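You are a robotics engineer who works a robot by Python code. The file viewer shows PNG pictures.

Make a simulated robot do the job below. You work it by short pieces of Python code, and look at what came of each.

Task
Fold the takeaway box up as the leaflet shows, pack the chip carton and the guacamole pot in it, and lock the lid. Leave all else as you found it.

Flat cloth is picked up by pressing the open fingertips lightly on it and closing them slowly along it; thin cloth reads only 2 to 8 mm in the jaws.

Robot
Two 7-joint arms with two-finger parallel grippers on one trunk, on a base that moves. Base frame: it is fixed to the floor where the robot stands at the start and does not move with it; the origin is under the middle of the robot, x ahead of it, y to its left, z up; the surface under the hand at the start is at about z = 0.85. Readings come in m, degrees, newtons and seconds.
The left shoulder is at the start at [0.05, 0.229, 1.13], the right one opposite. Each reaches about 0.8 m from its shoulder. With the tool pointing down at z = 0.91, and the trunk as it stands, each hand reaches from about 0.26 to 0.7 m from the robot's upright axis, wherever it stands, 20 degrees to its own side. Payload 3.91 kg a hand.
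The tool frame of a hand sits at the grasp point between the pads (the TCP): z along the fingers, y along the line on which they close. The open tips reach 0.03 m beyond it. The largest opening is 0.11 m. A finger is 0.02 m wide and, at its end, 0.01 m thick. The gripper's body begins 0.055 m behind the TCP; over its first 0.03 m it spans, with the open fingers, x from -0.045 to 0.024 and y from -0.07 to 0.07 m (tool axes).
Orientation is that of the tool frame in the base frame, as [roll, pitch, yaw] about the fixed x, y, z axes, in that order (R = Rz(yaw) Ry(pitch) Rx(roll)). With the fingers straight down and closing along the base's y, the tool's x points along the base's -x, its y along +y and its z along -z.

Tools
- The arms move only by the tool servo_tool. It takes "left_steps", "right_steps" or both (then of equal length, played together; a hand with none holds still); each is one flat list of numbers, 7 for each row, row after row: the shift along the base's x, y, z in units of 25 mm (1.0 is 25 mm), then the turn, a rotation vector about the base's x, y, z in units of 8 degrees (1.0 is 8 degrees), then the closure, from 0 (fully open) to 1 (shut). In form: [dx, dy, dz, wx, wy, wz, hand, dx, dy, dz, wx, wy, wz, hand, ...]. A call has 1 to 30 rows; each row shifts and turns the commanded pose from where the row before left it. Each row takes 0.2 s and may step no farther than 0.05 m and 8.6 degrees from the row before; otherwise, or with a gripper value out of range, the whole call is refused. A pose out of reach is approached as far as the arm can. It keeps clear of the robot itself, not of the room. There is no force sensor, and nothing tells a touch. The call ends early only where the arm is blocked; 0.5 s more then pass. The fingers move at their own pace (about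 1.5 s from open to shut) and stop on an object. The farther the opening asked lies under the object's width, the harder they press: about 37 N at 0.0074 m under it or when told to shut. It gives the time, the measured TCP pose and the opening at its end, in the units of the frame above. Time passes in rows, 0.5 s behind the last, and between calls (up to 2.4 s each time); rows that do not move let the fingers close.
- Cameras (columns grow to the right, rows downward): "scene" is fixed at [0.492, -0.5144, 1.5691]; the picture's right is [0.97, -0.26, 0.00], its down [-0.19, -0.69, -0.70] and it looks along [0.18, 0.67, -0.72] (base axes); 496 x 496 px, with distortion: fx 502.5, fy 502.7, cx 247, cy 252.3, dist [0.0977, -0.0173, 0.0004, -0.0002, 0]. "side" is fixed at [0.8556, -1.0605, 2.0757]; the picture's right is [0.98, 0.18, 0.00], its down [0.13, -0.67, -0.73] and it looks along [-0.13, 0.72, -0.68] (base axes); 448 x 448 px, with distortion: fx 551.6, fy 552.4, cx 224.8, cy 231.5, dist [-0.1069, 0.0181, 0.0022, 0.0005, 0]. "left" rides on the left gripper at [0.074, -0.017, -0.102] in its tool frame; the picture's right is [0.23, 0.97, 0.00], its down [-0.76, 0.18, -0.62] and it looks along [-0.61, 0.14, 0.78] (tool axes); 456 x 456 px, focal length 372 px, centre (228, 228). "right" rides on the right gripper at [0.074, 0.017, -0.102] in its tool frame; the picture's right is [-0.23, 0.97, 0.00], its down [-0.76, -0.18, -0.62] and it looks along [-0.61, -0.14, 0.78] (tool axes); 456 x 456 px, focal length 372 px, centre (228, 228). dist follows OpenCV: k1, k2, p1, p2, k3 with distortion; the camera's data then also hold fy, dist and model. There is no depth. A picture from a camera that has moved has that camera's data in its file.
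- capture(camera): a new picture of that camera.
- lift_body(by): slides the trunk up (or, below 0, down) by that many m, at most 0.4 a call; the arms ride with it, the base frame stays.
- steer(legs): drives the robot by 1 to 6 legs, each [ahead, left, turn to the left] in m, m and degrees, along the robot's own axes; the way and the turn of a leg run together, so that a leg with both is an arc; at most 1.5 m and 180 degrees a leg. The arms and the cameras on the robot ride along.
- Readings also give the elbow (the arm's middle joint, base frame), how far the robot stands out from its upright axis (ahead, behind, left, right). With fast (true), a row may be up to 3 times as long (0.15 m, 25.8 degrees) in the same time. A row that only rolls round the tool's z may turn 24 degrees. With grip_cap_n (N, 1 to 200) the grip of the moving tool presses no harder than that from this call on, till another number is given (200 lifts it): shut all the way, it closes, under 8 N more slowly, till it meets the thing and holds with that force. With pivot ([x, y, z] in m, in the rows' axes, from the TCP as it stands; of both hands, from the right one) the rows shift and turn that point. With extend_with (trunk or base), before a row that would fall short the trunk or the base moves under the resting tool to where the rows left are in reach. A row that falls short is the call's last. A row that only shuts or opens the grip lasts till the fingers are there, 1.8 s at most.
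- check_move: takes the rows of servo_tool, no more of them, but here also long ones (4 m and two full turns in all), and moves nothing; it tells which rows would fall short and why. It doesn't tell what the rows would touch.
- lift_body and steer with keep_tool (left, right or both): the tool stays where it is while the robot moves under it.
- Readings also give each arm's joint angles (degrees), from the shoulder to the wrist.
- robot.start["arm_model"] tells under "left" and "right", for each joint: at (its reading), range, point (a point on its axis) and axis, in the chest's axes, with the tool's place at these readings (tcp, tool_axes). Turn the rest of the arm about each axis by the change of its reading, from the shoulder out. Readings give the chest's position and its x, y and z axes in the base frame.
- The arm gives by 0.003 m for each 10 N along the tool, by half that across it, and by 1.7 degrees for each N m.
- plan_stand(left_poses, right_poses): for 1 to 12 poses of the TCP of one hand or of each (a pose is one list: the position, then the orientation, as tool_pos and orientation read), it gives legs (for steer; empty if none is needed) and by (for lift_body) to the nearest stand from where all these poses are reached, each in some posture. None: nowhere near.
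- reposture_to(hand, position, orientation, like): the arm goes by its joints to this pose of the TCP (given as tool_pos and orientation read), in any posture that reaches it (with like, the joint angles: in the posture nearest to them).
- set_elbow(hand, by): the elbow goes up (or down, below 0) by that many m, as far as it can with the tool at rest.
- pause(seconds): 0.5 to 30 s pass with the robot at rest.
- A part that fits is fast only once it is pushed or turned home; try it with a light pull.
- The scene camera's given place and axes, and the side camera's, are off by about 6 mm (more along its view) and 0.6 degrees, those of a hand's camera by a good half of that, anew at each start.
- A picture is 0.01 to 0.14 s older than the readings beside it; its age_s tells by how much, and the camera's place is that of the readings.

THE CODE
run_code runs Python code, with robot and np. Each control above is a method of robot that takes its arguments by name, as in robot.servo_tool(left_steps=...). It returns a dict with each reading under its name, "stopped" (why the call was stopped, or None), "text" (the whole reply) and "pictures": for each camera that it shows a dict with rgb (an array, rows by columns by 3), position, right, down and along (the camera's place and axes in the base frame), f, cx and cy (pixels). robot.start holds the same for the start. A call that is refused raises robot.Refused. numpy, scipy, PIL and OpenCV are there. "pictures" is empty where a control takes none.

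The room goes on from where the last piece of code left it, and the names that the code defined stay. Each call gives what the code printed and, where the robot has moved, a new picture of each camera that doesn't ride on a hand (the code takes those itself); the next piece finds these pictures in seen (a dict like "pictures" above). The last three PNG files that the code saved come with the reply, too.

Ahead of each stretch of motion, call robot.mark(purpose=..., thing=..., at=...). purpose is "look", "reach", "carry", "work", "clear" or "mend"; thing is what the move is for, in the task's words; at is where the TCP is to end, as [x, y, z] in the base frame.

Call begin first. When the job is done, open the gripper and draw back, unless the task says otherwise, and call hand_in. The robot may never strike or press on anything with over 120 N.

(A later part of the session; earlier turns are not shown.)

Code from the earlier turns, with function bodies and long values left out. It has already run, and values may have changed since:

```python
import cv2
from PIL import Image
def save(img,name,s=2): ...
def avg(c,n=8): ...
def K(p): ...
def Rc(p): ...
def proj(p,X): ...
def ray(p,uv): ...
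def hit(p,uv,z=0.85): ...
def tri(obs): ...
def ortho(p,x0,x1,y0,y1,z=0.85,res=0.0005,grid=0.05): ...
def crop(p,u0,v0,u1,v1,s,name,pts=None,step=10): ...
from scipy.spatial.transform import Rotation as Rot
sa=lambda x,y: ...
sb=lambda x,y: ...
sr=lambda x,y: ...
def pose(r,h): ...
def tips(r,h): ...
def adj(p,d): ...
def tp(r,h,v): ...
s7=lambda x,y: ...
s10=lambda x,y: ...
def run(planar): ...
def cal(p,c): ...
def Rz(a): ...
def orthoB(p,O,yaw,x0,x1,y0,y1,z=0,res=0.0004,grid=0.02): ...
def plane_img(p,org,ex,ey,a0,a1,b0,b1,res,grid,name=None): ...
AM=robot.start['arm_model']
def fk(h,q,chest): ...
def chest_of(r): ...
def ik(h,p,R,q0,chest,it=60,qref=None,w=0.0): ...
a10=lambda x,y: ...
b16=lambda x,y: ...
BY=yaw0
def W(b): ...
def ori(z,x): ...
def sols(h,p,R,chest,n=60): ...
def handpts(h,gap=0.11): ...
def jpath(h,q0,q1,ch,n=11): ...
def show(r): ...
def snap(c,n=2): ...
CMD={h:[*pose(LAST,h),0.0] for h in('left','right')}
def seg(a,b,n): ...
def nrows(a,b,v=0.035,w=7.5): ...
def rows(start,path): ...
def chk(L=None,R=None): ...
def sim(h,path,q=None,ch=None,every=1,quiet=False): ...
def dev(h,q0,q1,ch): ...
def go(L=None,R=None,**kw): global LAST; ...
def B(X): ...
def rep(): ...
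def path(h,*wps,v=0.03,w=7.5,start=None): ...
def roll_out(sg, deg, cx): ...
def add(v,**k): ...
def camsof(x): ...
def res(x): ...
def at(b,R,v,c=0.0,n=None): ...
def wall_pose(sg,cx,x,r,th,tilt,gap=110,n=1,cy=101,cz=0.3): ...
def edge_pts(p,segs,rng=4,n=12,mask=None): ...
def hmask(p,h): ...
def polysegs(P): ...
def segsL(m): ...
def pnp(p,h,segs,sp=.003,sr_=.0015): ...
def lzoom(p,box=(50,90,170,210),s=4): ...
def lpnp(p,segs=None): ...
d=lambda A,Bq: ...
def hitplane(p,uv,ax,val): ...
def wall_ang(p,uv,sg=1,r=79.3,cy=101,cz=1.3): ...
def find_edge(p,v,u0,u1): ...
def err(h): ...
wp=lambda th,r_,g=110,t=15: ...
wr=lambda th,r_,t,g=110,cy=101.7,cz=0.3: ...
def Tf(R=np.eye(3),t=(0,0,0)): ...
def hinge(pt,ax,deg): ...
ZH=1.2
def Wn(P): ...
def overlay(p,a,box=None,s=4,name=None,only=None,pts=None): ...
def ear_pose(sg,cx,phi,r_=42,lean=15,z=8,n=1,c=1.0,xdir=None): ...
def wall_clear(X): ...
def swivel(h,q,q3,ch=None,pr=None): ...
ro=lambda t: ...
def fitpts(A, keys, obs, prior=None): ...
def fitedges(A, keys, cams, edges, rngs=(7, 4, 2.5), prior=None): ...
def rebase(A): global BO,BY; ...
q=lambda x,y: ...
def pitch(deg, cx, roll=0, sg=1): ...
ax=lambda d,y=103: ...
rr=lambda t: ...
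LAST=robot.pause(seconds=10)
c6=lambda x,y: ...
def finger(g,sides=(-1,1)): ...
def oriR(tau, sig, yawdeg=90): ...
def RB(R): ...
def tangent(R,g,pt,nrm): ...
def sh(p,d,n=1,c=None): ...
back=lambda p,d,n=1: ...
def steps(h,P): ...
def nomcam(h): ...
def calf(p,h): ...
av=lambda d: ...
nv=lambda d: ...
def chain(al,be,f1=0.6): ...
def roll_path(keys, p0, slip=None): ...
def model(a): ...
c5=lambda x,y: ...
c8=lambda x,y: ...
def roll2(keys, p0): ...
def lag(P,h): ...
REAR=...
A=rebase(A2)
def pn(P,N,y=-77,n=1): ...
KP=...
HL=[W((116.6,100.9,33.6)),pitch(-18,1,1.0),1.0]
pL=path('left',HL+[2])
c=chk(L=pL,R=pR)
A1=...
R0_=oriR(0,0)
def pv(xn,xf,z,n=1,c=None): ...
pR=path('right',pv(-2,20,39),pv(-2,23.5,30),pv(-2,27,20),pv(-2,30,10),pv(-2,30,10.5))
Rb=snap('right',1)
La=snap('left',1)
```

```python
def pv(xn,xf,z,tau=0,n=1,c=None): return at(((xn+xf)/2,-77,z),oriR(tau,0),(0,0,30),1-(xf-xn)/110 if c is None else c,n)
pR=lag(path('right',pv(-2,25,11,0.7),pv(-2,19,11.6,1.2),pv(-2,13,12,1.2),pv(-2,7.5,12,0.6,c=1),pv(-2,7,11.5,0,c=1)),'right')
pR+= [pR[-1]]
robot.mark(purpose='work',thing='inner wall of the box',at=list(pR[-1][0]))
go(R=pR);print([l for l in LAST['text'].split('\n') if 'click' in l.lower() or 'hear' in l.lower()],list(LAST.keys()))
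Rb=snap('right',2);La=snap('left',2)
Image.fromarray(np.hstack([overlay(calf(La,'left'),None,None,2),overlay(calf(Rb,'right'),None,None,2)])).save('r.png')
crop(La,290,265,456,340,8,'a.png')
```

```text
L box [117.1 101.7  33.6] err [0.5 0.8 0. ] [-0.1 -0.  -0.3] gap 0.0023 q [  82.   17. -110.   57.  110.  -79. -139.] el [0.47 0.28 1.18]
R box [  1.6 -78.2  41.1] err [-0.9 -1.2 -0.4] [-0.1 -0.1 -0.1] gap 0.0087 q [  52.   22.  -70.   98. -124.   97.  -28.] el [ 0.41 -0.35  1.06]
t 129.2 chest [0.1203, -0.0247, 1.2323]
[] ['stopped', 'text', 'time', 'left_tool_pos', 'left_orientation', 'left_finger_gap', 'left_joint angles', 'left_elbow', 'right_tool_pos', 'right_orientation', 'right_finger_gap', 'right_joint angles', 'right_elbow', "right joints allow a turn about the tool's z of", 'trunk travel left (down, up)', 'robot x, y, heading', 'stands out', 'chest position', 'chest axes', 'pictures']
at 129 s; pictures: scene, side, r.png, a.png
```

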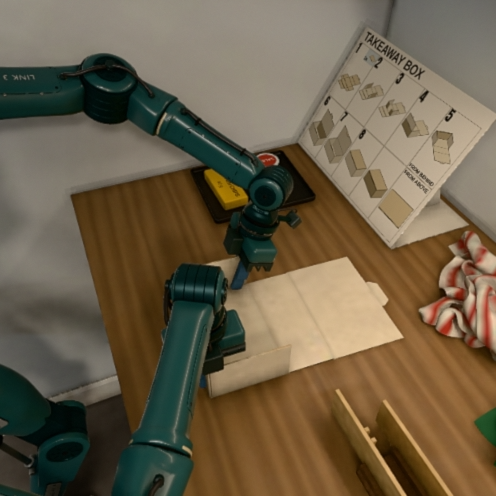

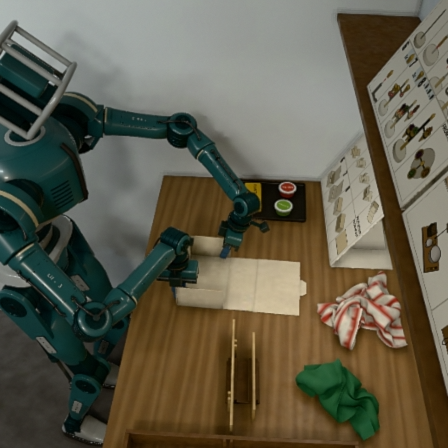

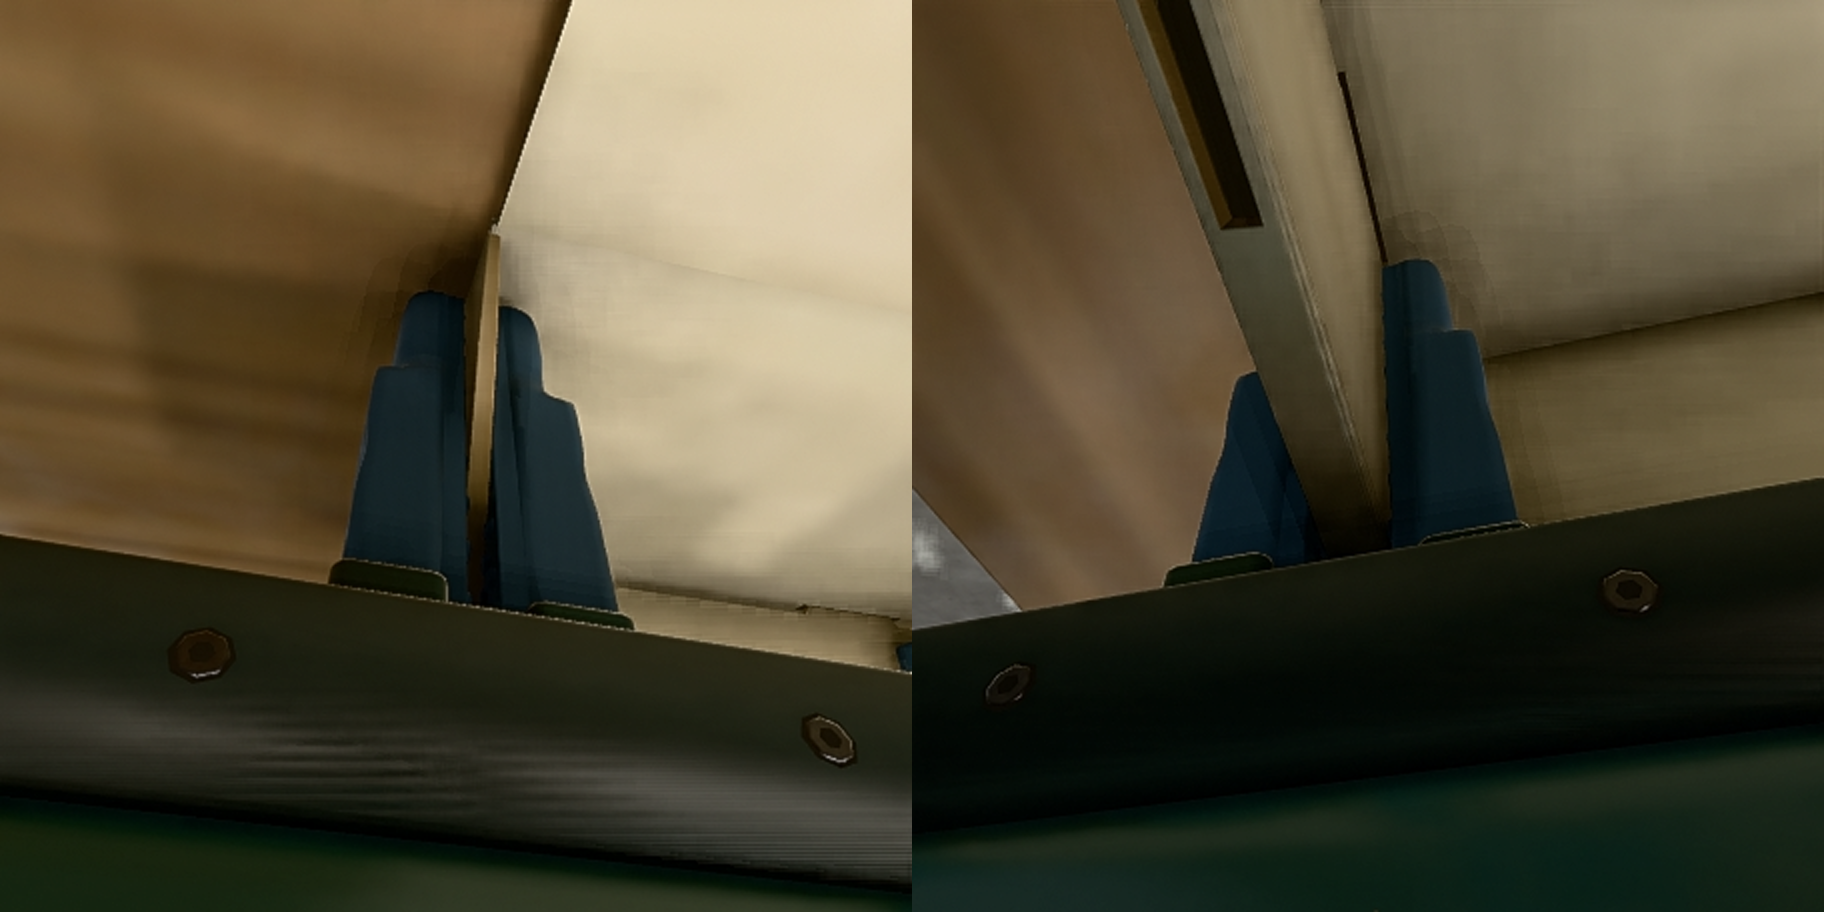

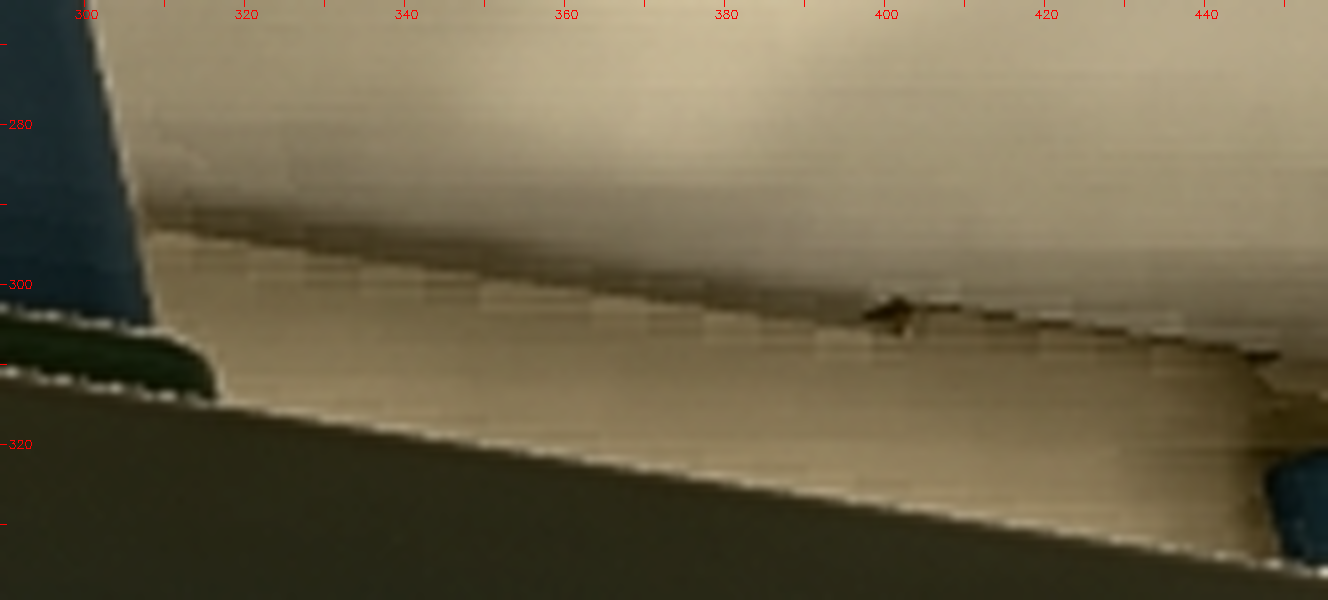

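```python
pR=path('right',pv(-2.3,6.7,11,0,n=2,c=1),pv(-2.3,6.7,6,0,c=1),pv(-2.3,6.7,1.5,0,n=2,c=1),pv(-2.3,6.7,1.5,0,n=2,c=1))
robot.mark(purpose='work',thing='inner wall of the box',at=list(pR[-1][0]))
go(R=pR,grip_cap_n=10);print(LAST['text'][-400:])
Rc_=snap('right',2);Lb=snap('left',2)
Image.fromarray(np.hstack([overlay(calf(Lb,'left'),None,None,2),overlay(calf(Rc_,'right'),None,None,2)])).save('r.png')
crop(Lb,290,265,456,340,8,'a.png')
```

```text
L box [116.9 101.9  33.7] err [0.3 1.  0.1] [-0.1 -0.  -0.3] gap 0.0023 q [  82.   17. -110.   57.  110.  -79. -139.] el [0.47 0.28 1.18]
R box [  1.8 -78.9  38.4] err [-0.4 -1.9  6.9] [ 0.2 -0.2 -0.3] gap 0.0095 q [  52.   22.  -70.   97. -124.   96.  -28.] el [ 0.4  -0.35  1.05]
t 130.7 chest [0.1177, -0.0238, 1.2304]
1.8, 22.0, -70.5, 97.4, -124.5, 96.5, -27.9]
right_elbow: [0.4033, -0.3548, 1.0531]
right joints allow a turn about the tool's z of: [220.0, -150.0]
trunk travel left (down, up): [-0.451, 0.052]
robot x, y, heading: [0.1219, -0.0278, -0.0]
stands out: [0.643, 0.295, 0.374, 0.393]
chest position: [0.1177, -0.0238, 1.2304]
chest axes: [[1.0, -0.0019, 0.0012], [0.0019, 1.0, 0.0], [-0.0012, 0.0, 1.0]]
at 131 s; pictures: scene, side, r.png, a.png
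```

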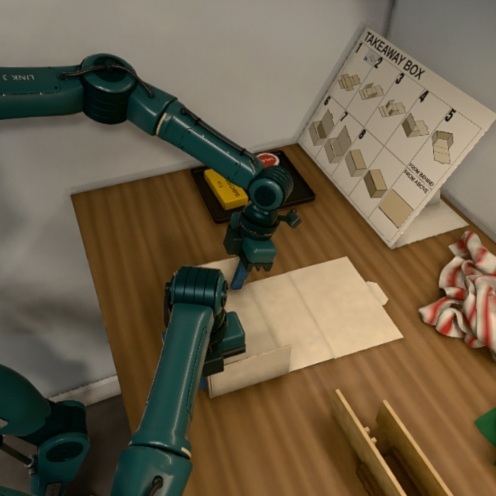

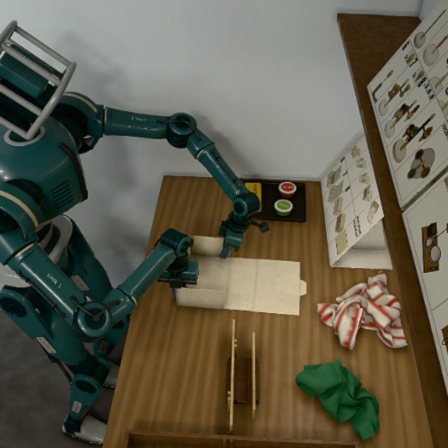

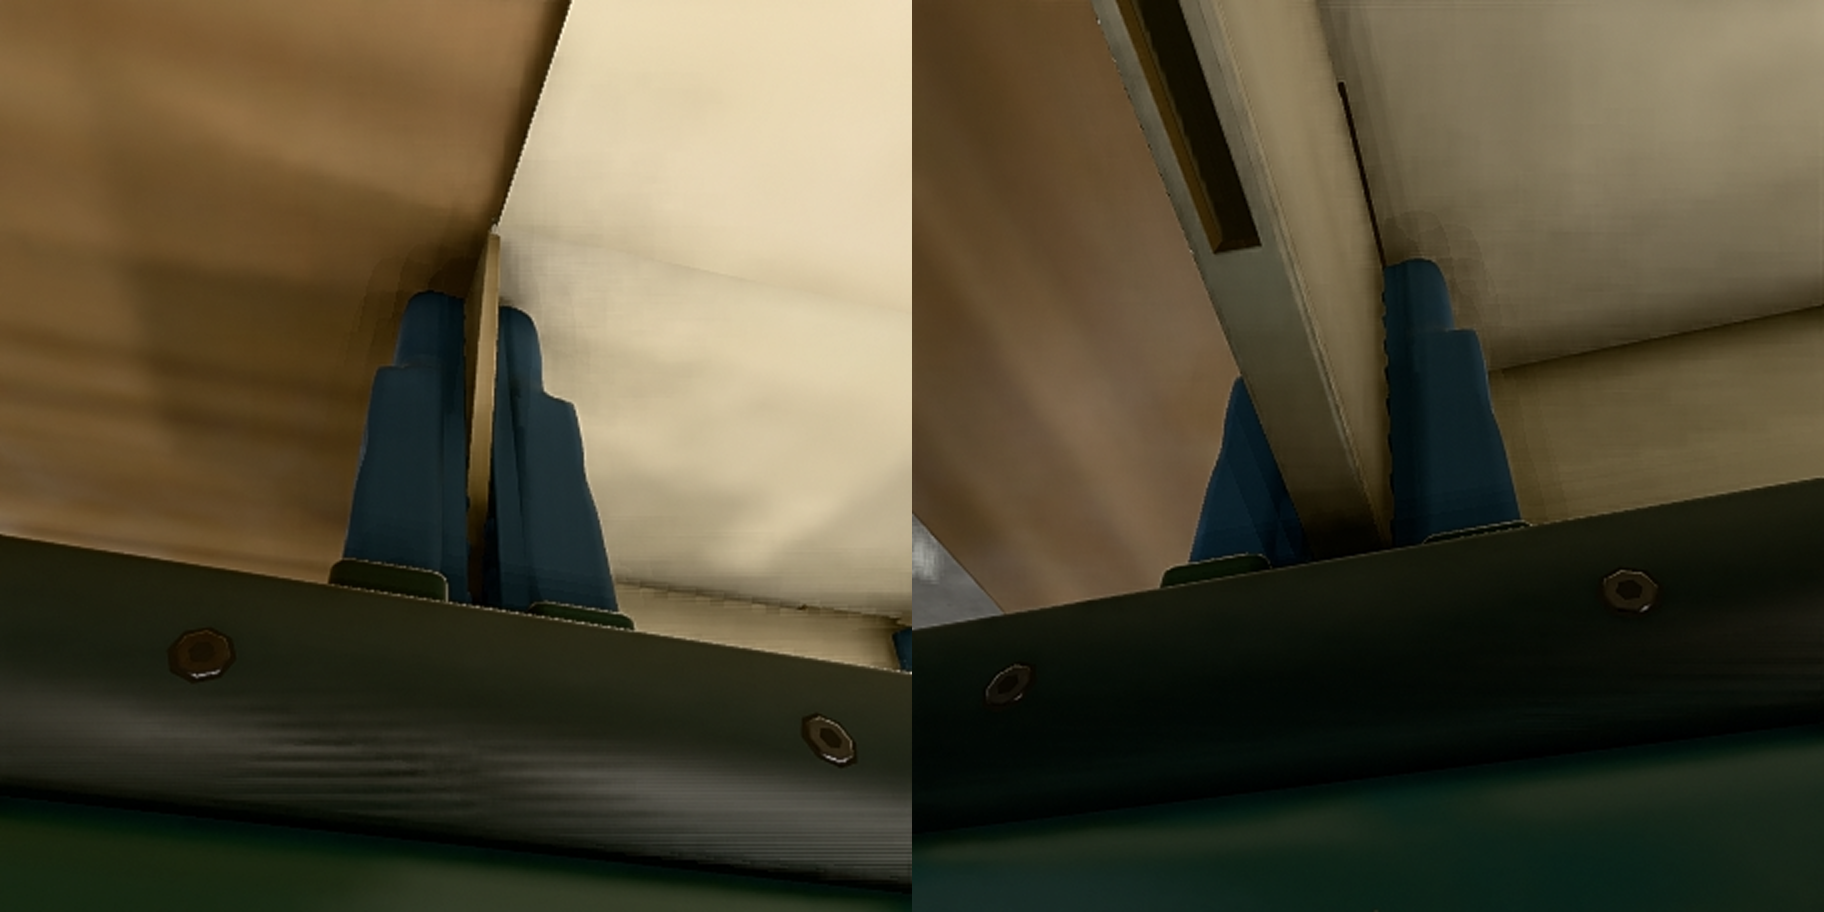

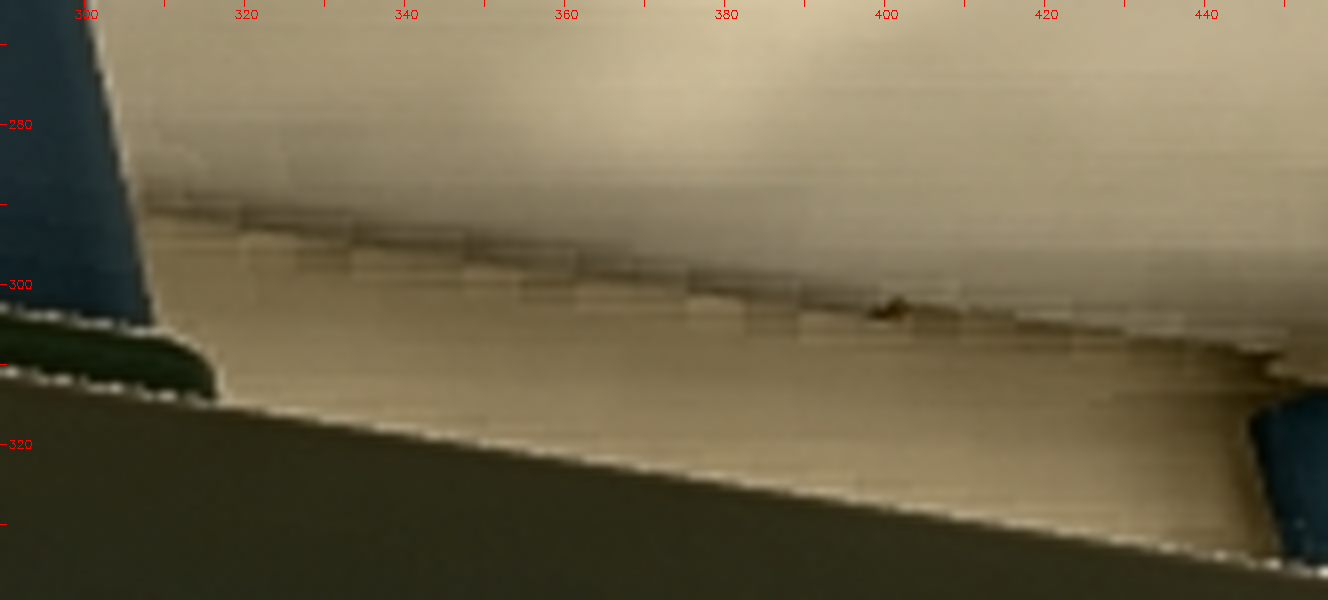

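```python
import inspect
ps=cal(avg('scene',6),'scene');pd=cal(avg('side',6),'side');pl=calf(avg('left',3),'left')
save(ps['rgb'],'a.png');save(pd['rgb'],'b.png');save(pl['rgb'],'c.png')
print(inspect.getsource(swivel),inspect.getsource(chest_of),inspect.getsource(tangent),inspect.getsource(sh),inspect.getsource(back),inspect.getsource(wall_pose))
```

```text
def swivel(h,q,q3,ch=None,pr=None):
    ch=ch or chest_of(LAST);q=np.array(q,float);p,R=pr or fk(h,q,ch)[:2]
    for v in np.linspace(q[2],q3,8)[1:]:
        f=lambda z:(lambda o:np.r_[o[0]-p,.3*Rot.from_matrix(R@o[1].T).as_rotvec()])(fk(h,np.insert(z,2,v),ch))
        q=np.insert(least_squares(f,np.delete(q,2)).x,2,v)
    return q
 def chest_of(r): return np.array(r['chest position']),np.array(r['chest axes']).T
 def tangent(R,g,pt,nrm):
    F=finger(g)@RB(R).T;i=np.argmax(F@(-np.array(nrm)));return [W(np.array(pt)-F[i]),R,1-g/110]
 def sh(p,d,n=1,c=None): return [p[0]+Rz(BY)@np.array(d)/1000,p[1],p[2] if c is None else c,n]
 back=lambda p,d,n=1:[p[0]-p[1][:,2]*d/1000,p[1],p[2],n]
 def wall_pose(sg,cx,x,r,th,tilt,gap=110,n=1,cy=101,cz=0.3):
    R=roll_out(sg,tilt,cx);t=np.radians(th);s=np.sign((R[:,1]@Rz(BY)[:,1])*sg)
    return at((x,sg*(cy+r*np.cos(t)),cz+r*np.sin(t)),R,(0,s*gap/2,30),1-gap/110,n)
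at 131 s; pictures: a.png, b.png, c.png
```

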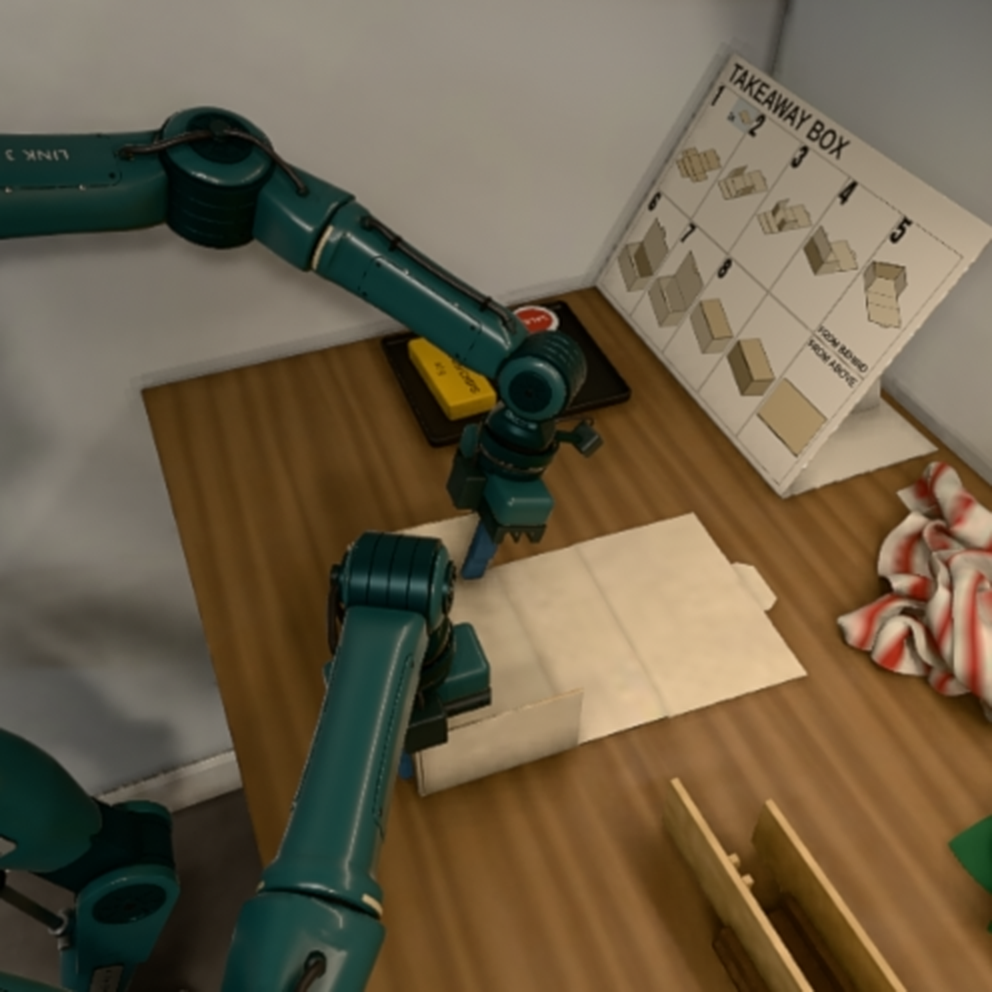

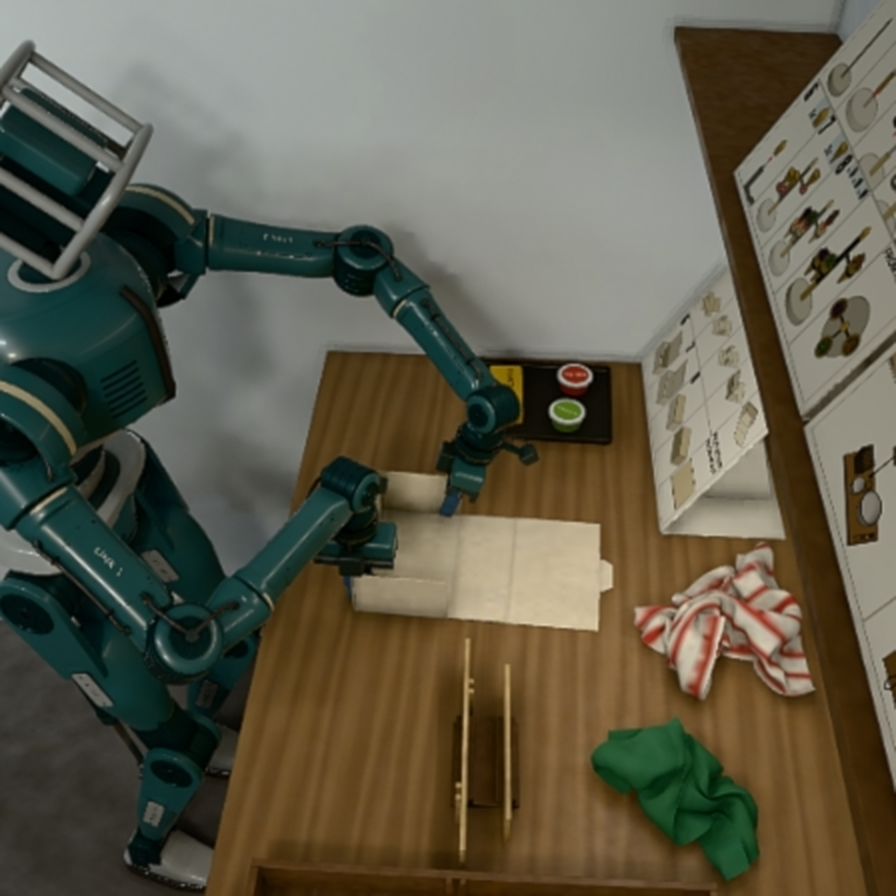

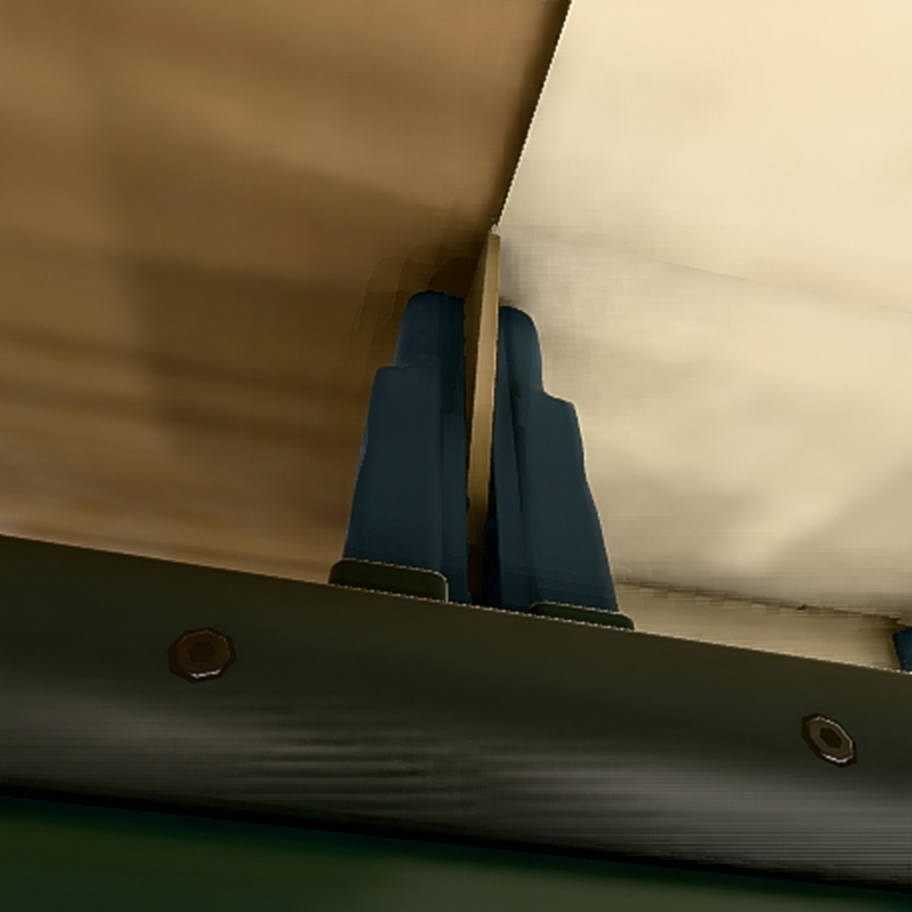

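```python
pl0=calf(avg('left',6),'left');pr0=calf(avg('right',4),'right')
robot.mark(purpose='clear',thing='front wall of the takeaway box',at=list(W((2,-78.5,39))))
p0=CMD['right']
P=[sh(p0,(0,-1.0,6.0),1),sh(p0,(0,-1.5,7.0),2,c=1-22/110),sh(p0,(0,-1.5,7.0),1,c=1-22/110)]
go(R=path('right',*P),grip_cap_n=200)
pl=calf(avg('left',6),'left');pr=calf(avg('right',4),'right')
a=cv2.resize(pl0['rgb'][270:345,296:456],None,fx=6,fy=6,interpolation=cv2.INTER_CUBIC);b=cv2.resize(pl['rgb'][270:345,296:456],None,fx=6,fy=6,interpolation=cv2.INTER_CUBIC)
Image.fromarray(np.vstack([a,b])).save('a.png')
save(pr0['rgb'],'b.png');save(pr['rgb'],'c.png')
```

```text
L box [117.6 101.8  33.6] err [1.  0.9 0. ] [-0.1 -0.  -0.2] gap 0.0023 q [  82.   17. -110.   57.  110.  -79. -139.] el [0.47 0.27 1.18]
R box [  3.1 -79.2  39.8] err [ 0.9 -0.7  1.3] [ 0.  -0.1 -0.1] gap 0.0217 q [  52.   22.  -70.   98. -124.   97.  -28.] el [ 0.41 -0.35  1.05]
t 131.6 chest [0.1192, -0.0251, 1.2303]
at 132 s; pictures: scene, side, a.png, b.png, c.png
```

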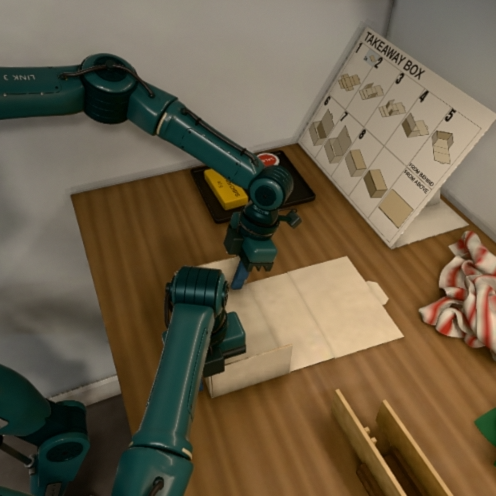

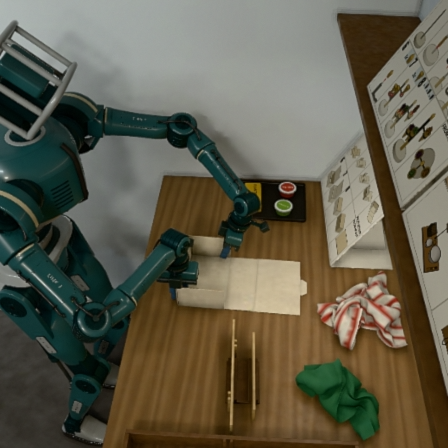

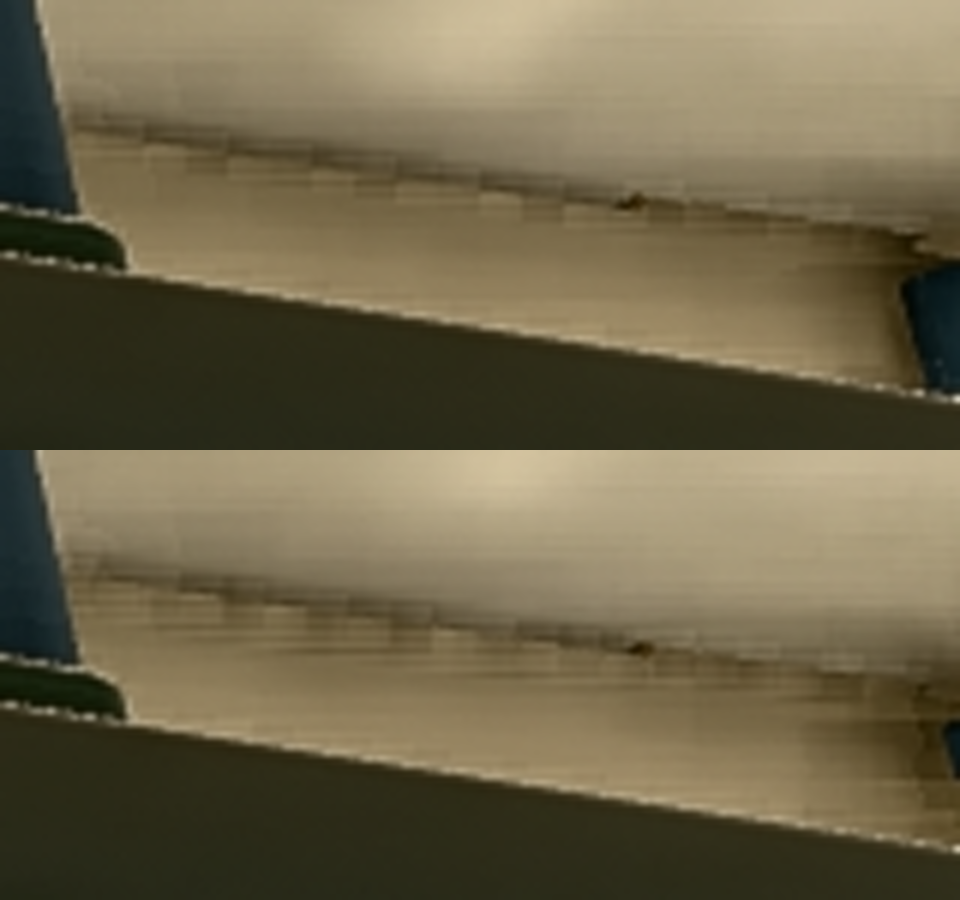

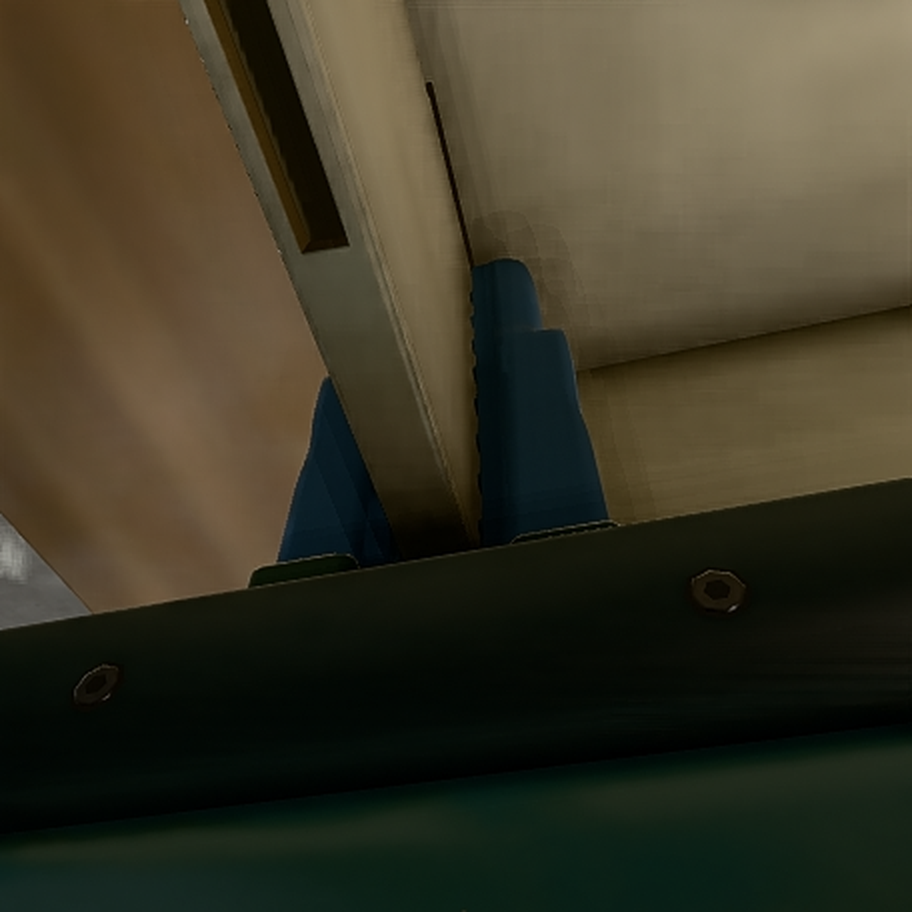

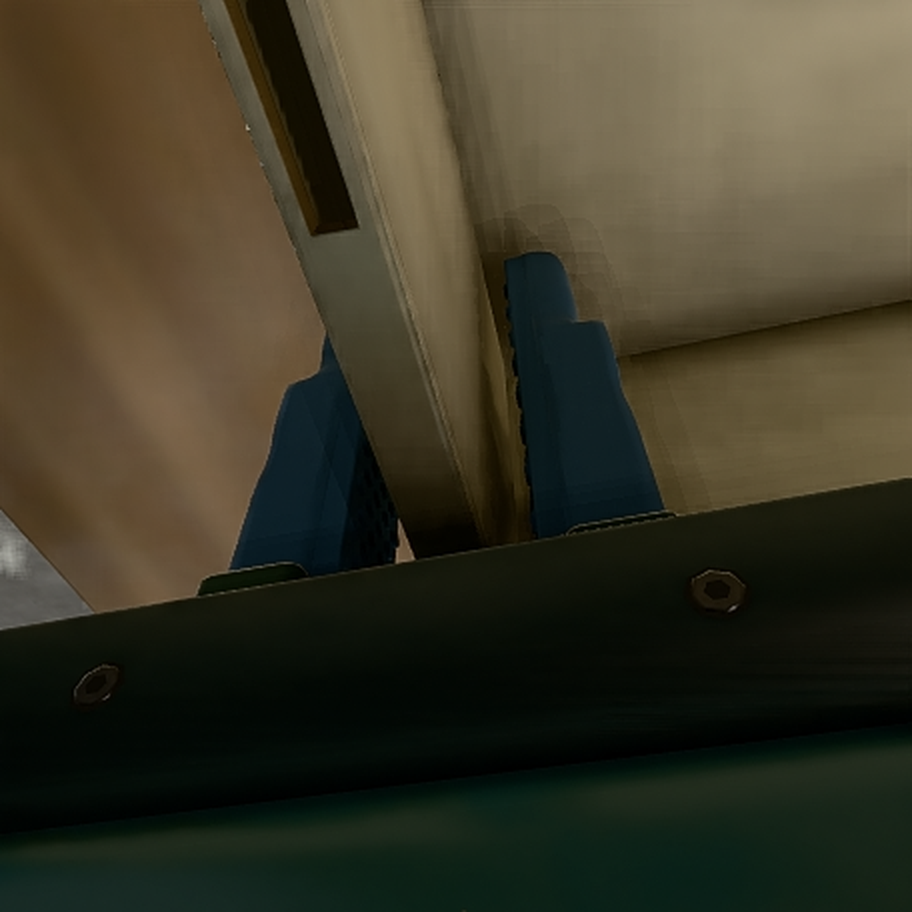

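```python
print(LAST['text'])
A=dict(A,f=90,s=90,i=90)
overlay(pl,A,(280,260,456,350),6,'a.png',only=['i','itabL','itabR','slotL','slotR'])
im=pl['rgb'][260:350,280:456].astype(float);im=np.clip((im-im.min())/(im.max()-im.min())*255*1.1,0,255).astype(np.uint8)
Image.fromarray(cv2.resize(im,None,fx=6,fy=6,interpolation=cv2.INTER_CUBIC)).save('b.png')
ps=cal(avg('scene',8),'scene');overlay(ps,A,(170,230,420,420),4,'c.png')
```

```text
time: 131.6
left_tool_pos: [0.635, 0.1056, 0.8848]
left_orientation: [178.8, 18.0, 4.6]
left_finger_gap: 0.0023
left_joint angles: [81.9, 17.1, -110.3, 56.7, 109.8, -79.3, -139.3]
left_elbow: [0.4684, 0.274, 1.1804]
right_tool_pos: [0.5374, -0.0851, 0.891]
right_orientation: [179.9, 0.0, 95.1]
right_finger_gap: 0.0217
right_joint angles: [52.0, 22.4, -70.5, 97.8, -124.3, 96.7, -28.0]
right_elbow: [0.4065, -0.3546, 1.0549]
right joints allow a turn about the tool's z of: [220.0, -150.0]
trunk travel left (down, up): [-0.451, 0.052]
robot x, y, heading: [0.1219, -0.0278, -0.0]
stands out: [0.644, 0.295, 0.374, 0.394]
chest position: [0.1192, -0.0251, 1.2303]
chest axes: [[1.0, -0.0019, 0.0002], [0.0019, 1.0, 0.0], [-0.0002, 0.0, 1.0]]
at 132 s; pictures: a.png, b.png, c.png
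```

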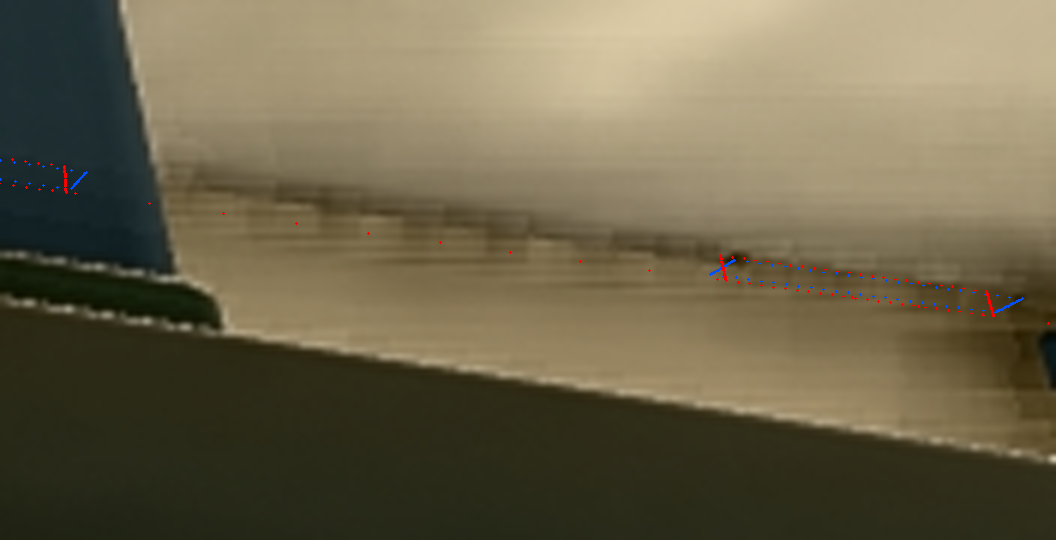

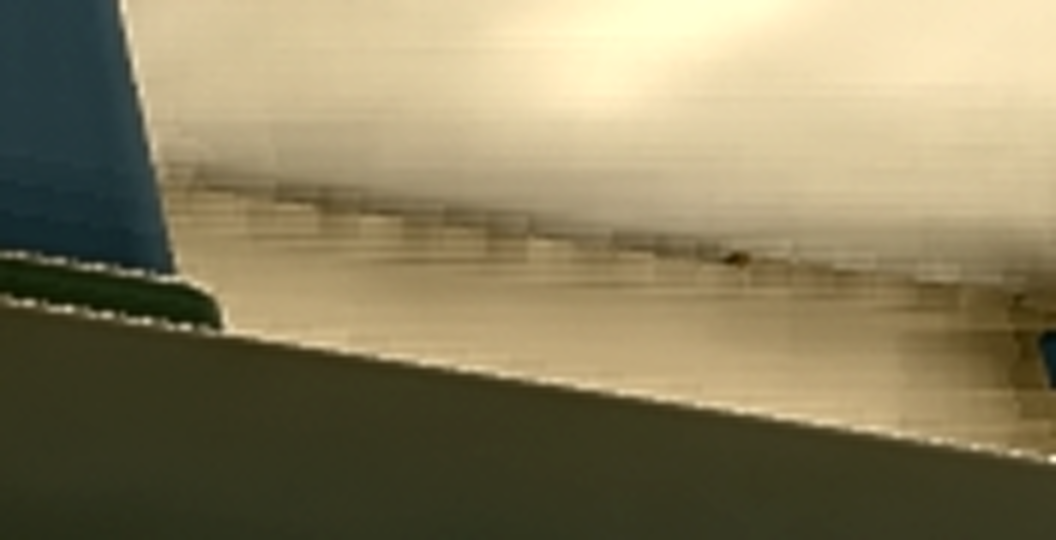

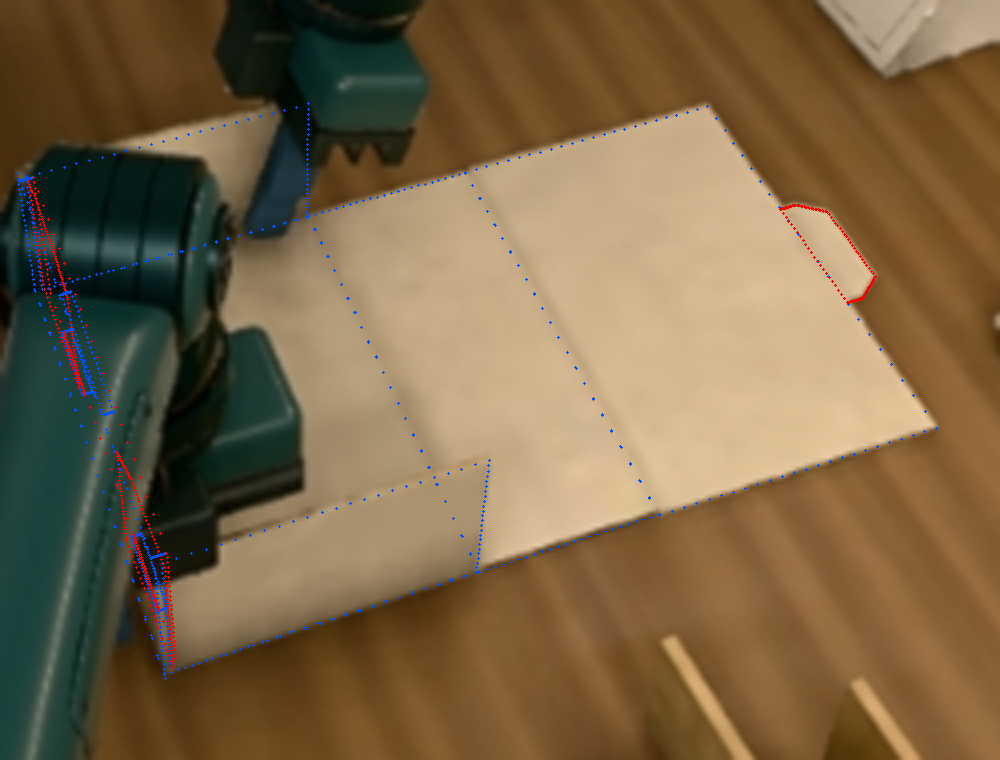

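```python
ch=chest_of(LAST)
for h in('left','right'):
    print(np.array(AM[h]['range']).round())
    pt,Rt,pts,axs=fk(h,LAST[h+'_joint angles'],ch);print(pts.round(3),pt.round(3))
    print('sh-el',np.linalg.norm(pts[3]-pts[1]),'el-wr',np.linalg.norm(pts[5]-pts[3]),'wr-tcp',np.linalg.norm(pt-pts[5]))
def oriW(z,x):
    z=np.array(z,float);z/=np.linalg.norm(z);x=np.array(x,float);x-=z*(x@z);x/=np.linalg.norm(x)
    return np.array([x,np.cross(z,x),z]).T
pot=np.array([0.7822,0.3468,0.880])
for dz in(0,-0.05,-0.10):
  c2=(ch[0]+[0,0,dz],ch[1])
  for tilt in(10,14,18,22,26):
    az=np.radians(12);d=np.array([np.cos(az),np.sin(az),0]);t=np.radians(tilt)
    for cx in(1,-1):
        R=oriW(d*np.sin(t)+[0,0,-np.cos(t)],cx*d);p=pot-R[:,2]*0.02
        s=sols('left',p,R,c2,10)
        print(dz,tilt,cx,len(s),[(round(m),q.round().tolist(),el.round(2).tolist()) for m,q,el in s[:1]])
```

```text
[[ -66.  170.]
 [ -23.  147.]
 [-147.  147.]
 [   2.  144.]
 [-164.  164.]
 [-115.  115.]
 [-172.  172.]]
[[0.17  0.139 1.23 ]
 [0.17  0.204 1.23 ]
 [0.258 0.231 1.218]
 [0.468 0.276 1.181]
 [0.549 0.235 1.145]
 [0.693 0.114 1.065]
 [0.676 0.112 1.013]] [0.635 0.105 0.884]
sh-el 0.31068364064476206 el-wr 0.30068464461609545 wr-tcp 0.1900000333114185
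[[ -66.  170.]
 [ -23.  147.]
 [-147.  147.]
 [   2.  144.]
 [-164.  164.]
 [-115.  115.]
 [-172.  172.]]
[[ 0.169 -0.19   1.23 ]
 [ 0.169 -0.254  1.23 ]
 [ 0.236 -0.29   1.177]
 [ 0.404 -0.355  1.055]
 [ 0.457 -0.273  1.055]
 [ 0.536 -0.086  1.079]
 [ 0.536 -0.086  1.024]] [ 0.536 -0.086  0.889]
sh-el 0.3106736878094331 el-wr 0.3006648806184618 wr-tcp 0.1900000039007755
0 10 1 5 [(3, [69.0, 10.0, 25.0, 16.0, 161.0, 74.0, -4.0], [0.46, 0.26, 1.14])]
0 10 -1 6 [(14, [70.0, 8.0, 40.0, 16.0, -34.0, -73.0, -6.0], [0.46, 0.26, 1.14])]
0 14 1 8 [(12, [83.0, -1.0, 118.0, 33.0, -106.0, -56.0, 160.0], [0.48, 0.21, 1.18])]
0 14 -1 8 [(31, [59.0, 14.0, -2.0, 33.0, 9.0, -78.0, 1.0], [0.44, 0.28, 1.09])]
0 18 1 7 [(16, [72.0, -7.0, 81.0, 42.0, -66.0, -64.0, 155.0], [0.46, 0.18, 1.13])]
0 18 -1 8 [(35, [54.0, 12.0, 6.0, 42.0, 3.0, -78.0, -0.0], [0.43, 0.27, 1.07])]
0 22 1 7 [(16, [62.0, 34.0, -60.0, 49.0, 55.0, -64.0, -156.0], [0.41, 0.36, 1.11])]
0 22 -1 8 [(31, [50.0, 8.0, 13.0, 49.0, -4.0, -77.0, -3.0], [0.42, 0.25, 1.05])]
0 26 1 8 [(19, [57.0, 36.0, -54.0, 54.0, 49.0, -63.0, -153.0], [0.4, 0.37, 1.1])]
0 26 -1 8 [(25, [48.0, 2.0, 26.0, 54.0, -13.0, -74.0, -10.0], [0.41, 0.22, 1.04])]
-0.05 10 1 8 [(8, [78.0, -1.0, 78.0, 30.0, -71.0, -76.0, 164.0], [0.47, 0.22, 1.12])]
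-0.05 10 -1 7 [(26, [70.0, 3.0, 42.0, 30.0, -36.0, -83.0, -11.0], [0.46, 0.24, 1.09])]
-0.05 14 1 8 [(14, [91.0, -4.0, 122.0, 40.0, -110.0, -58.0, 158.0], [0.48, 0.2, 1.17])]
-0.05 14 -1 7 [(30, [61.0, 20.0, -17.0, 41.0, 23.0, -85.0, 7.0], [0.44, 0.3, 1.05])]
-0.05 18 1 7 [(16, [71.0, 36.0, -69.0, 48.0, 65.0, -70.0, -156.0], [0.42, 0.37, 1.1])]
-0.05 18 -1 7 [(29, [55.0, 16.0, -4.0, 48.0, 12.0, -86.0, 4.0], [0.43, 0.29, 1.03])]
-0.05 22 1 8 [(19, [67.0, 38.0, -63.0, 55.0, 58.0, -69.0, -153.0], [0.41, 0.38, 1.09])]
-0.05 22 -1 8 [(30, [51.0, 14.0, 2.0, 55.0, 6.0, -85.0, 2.0], [0.42, 0.28, 1.01])]
-0.05 26 1 8 [(21, [62.0, 39.0, -57.0, 60.0, 52.0, -68.0, -151.0], [0.4, 0.39, 1.07])]
-0.05 26 -1 8 [(32, [48.0, 10.0, 9.0, 60.0, 1.0, -83.0, -1.0], [0.41, 0.26, 0.99])]
-0.1 10 1 8 [(11, [87.0, -4.0, 94.0, 35.0, -88.0, -76.0, 161.0], [0.48, 0.2, 1.11])]
-0.1 10 -1 8 [(25, [73.0, 2.0, 44.0, 35.0, -39.0, -89.0, -13.0], [0.47, 0.23, 1.05])]
-0.1 14 1 7 [(15, [80.0, -8.0, 77.0, 44.0, -70.0, -78.0, 156.0], [0.48, 0.18, 1.08])]
-0.1 14 -1 8 [(24, [65.0, 24.0, -25.0, 44.0, 31.0, -91.0, 11.0], [0.44, 0.32, 1.03])]
-0.1 18 1 8 [(17, [77.0, 38.0, -72.0, 52.0, 68.0, -75.0, -155.0], [0.42, 0.38, 1.08])]
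-0.1 18 -1 8 [(25, [60.0, 23.0, -19.0, 52.0, 26.0, -90.0, 11.0], [0.43, 0.32, 1.0])]
-0.1 22 1 7 [(20, [73.0, 40.0, -67.0, 58.0, 62.0, -73.0, -152.0], [0.41, 0.39, 1.06])]
-0.1 22 -1 8 [(25, [55.0, 22.0, -13.0, 58.0, 21.0, -90.0, 10.0], [0.42, 0.31, 0.98])]
-0.1 26 1 8 [(22, [68.0, 42.0, -61.0, 63.0, 57.0, -72.0, -150.0], [0.4, 0.4, 1.05])]
-0.1 26 -1 8 [(27, [51.0, 19.0, -6.0, 63.0, 15.0, -88.0, 8.0], [0.41, 0.3, 0.96])]
at 132 s; pictures: none, as the robot has not moved
```

```python
PULL=80
def Ry_(deg): return Rot.from_euler('y',deg,degrees=True).as_matrix()
def lidpt(b,l,u,n=0.0,y=0.0):
    b_=np.radians(b);f=np.radians(b+l)
    return np.array([132+81*np.cos(b_)+u*np.cos(f)-n*np.sin(f),y,ZH+81*np.sin(b_)+u*np.sin(f)+n*np.cos(f)])
def lidaxes(b,l):
    f=np.radians(b+l);return np.array([np.cos(f),0,np.sin(f)]),np.array([-np.sin(f),0,np.cos(f)])
print('ZH',ZH)
off=np.array([-PULL,0,0])
# right: pull and tip
pR=CMD['right'];RR=pR[1]
def tipped(al,d,p=pR,c=1.0,n=None):
    piv=np.array([-2.2,0,0]);Q=Ry_(-al);X=Q@(B(p[0])-piv)+piv+d
    o=[W(X),Rz(BY)@Q@Rz(BY).T@p[1],c];return o+[n] if n else o
PRt=path('right',tipped(9,off),tipped(0,off));q=sim('right',PRt,every=3)
# right: on to side pinch
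def sidep(b,l,u=112,psi=0,y=-87.5,gap=0,d=np.zeros(3),n=None):
    U,N=lidaxes(b,l);z=np.cos(np.radians(psi))*np.array([0,1,0])-np.sin(np.radians(psi))*U
    R=ori(z,U);return at(lidpt(b,l,u,0,y)+d,R,(0,0,30),1-gap/110,n)
for psi in(0,20):
    print('psi',psi)
    P=path('right',sh(PRt[-1],(0,0,90),3),sidep(49,20,psi=psi,y=-130,d=off),sidep(49,20,psi=psi,d=off),sidep(60,30,psi=psi,d=off),sidep(75,60,psi=psi,d=off),sidep(89,86,psi=psi,d=off),start=PRt[-1]);sim('right',P,q=q,every=4)
```

```text
ZH 1.2
   0 [  50.   25.  -72.  106. -128.   97.  -23.] e0.000 [ 0.39 -0.37  1.05] wall 0.80
   3 [  46.   28.  -75.  118. -132.   99.  -15.] e0.000 [ 0.38 -0.38  1.04] wall 0.81
   4 [  47.   27.  -73.  115. -127.  100.  -17.] e0.000 [ 0.38 -0.38  1.04] wall 0.81
psi 0
   0 [  49.   27.  -71.  117. -123.  104.  -15.] e0.000 [ 0.39 -0.38  1.05] wall 0.81
   4 [  50.   31.  -56.  116. -109.  101.  -21.] e0.000 [ 0.39 -0.4   1.06] wall 0.83
   8 [ 44.  34. -41.  98. -90.  87. -41.] e0.000 [ 0.36 -0.42  1.05] wall 0.84
   12 [ 43.  27. -31.  72. -72.  86. -59.] e0.000 [ 0.37 -0.39  1.04] wall 0.81
   16 [ 48.  17. -25.  46. -61.  90. -70.] e0.000 [ 0.4  -0.34  1.04] wall 0.77
   20 [ 35.  21. -21.  71. -62.  83. -80.] e0.000 [ 0.35 -0.36  1.  ] wall 0.78
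   24 [  23.   23.  -16.   86.  -64.   82. -103.] e0.000 [ 0.3  -0.37  0.97] wall 0.79
   28 [  12.   23.  -11.   95.  -67.   83. -129.] e0.000 [ 0.25 -0.37  0.95] wall 0.78
   32 [   4.   20.   -8.   95.  -70.   86. -162.] e0.000 [ 0.21 -0.36  0.94] wall 0.77
   33 [   2.   20.   -8.   95.  -70.   86. -171.] e0.000 [ 0.2  -0.36  0.94] wall 0.76
psi 20
   0 [  49.   27.  -71.  117. -123.  104.  -15.] e0.000 [ 0.39 -0.38  1.05] wall 0.81
   4 [  52.   31.  -55.  113. -107.  101.  -23.] e0.000 [ 0.39 -0.4   1.07] wall 0.83
   8 [ 49.  31. -41.  87. -88.  92. -45.] e0.000 [ 0.39 -0.4   1.06] wall 0.83
   12 [ 58.  19. -32.  43. -72.  98. -67.] e0.000 [ 0.43 -0.34  1.09] wall 0.78
   16 [ 46.  23. -30.  71. -74.  86. -65.] e0.000 [ 0.39 -0.37  1.04] wall 0.80
   20 [ 29.  31. -23.  97. -78.  73. -81.] e0.000 [ 0.31 -0.41  1.  ] wall 0.83
   24 [  10.   34.  -15.  113.  -80.   63. -106.] e0.000 [ 0.23 -0.42  0.98] wall 0.83
   28 [  -7.   28.   -9.  113.  -77.   59. -147.] e0.000 [ 0.16 -0.4   0.95] wall 0.80
   30 [ -12.   24.   -7.  110.  -73.   62. -170.] e0.000 [ 0.13 -0.38  0.95] wall 0.77
at 132 s; pictures: none, as the robot has not moved
```

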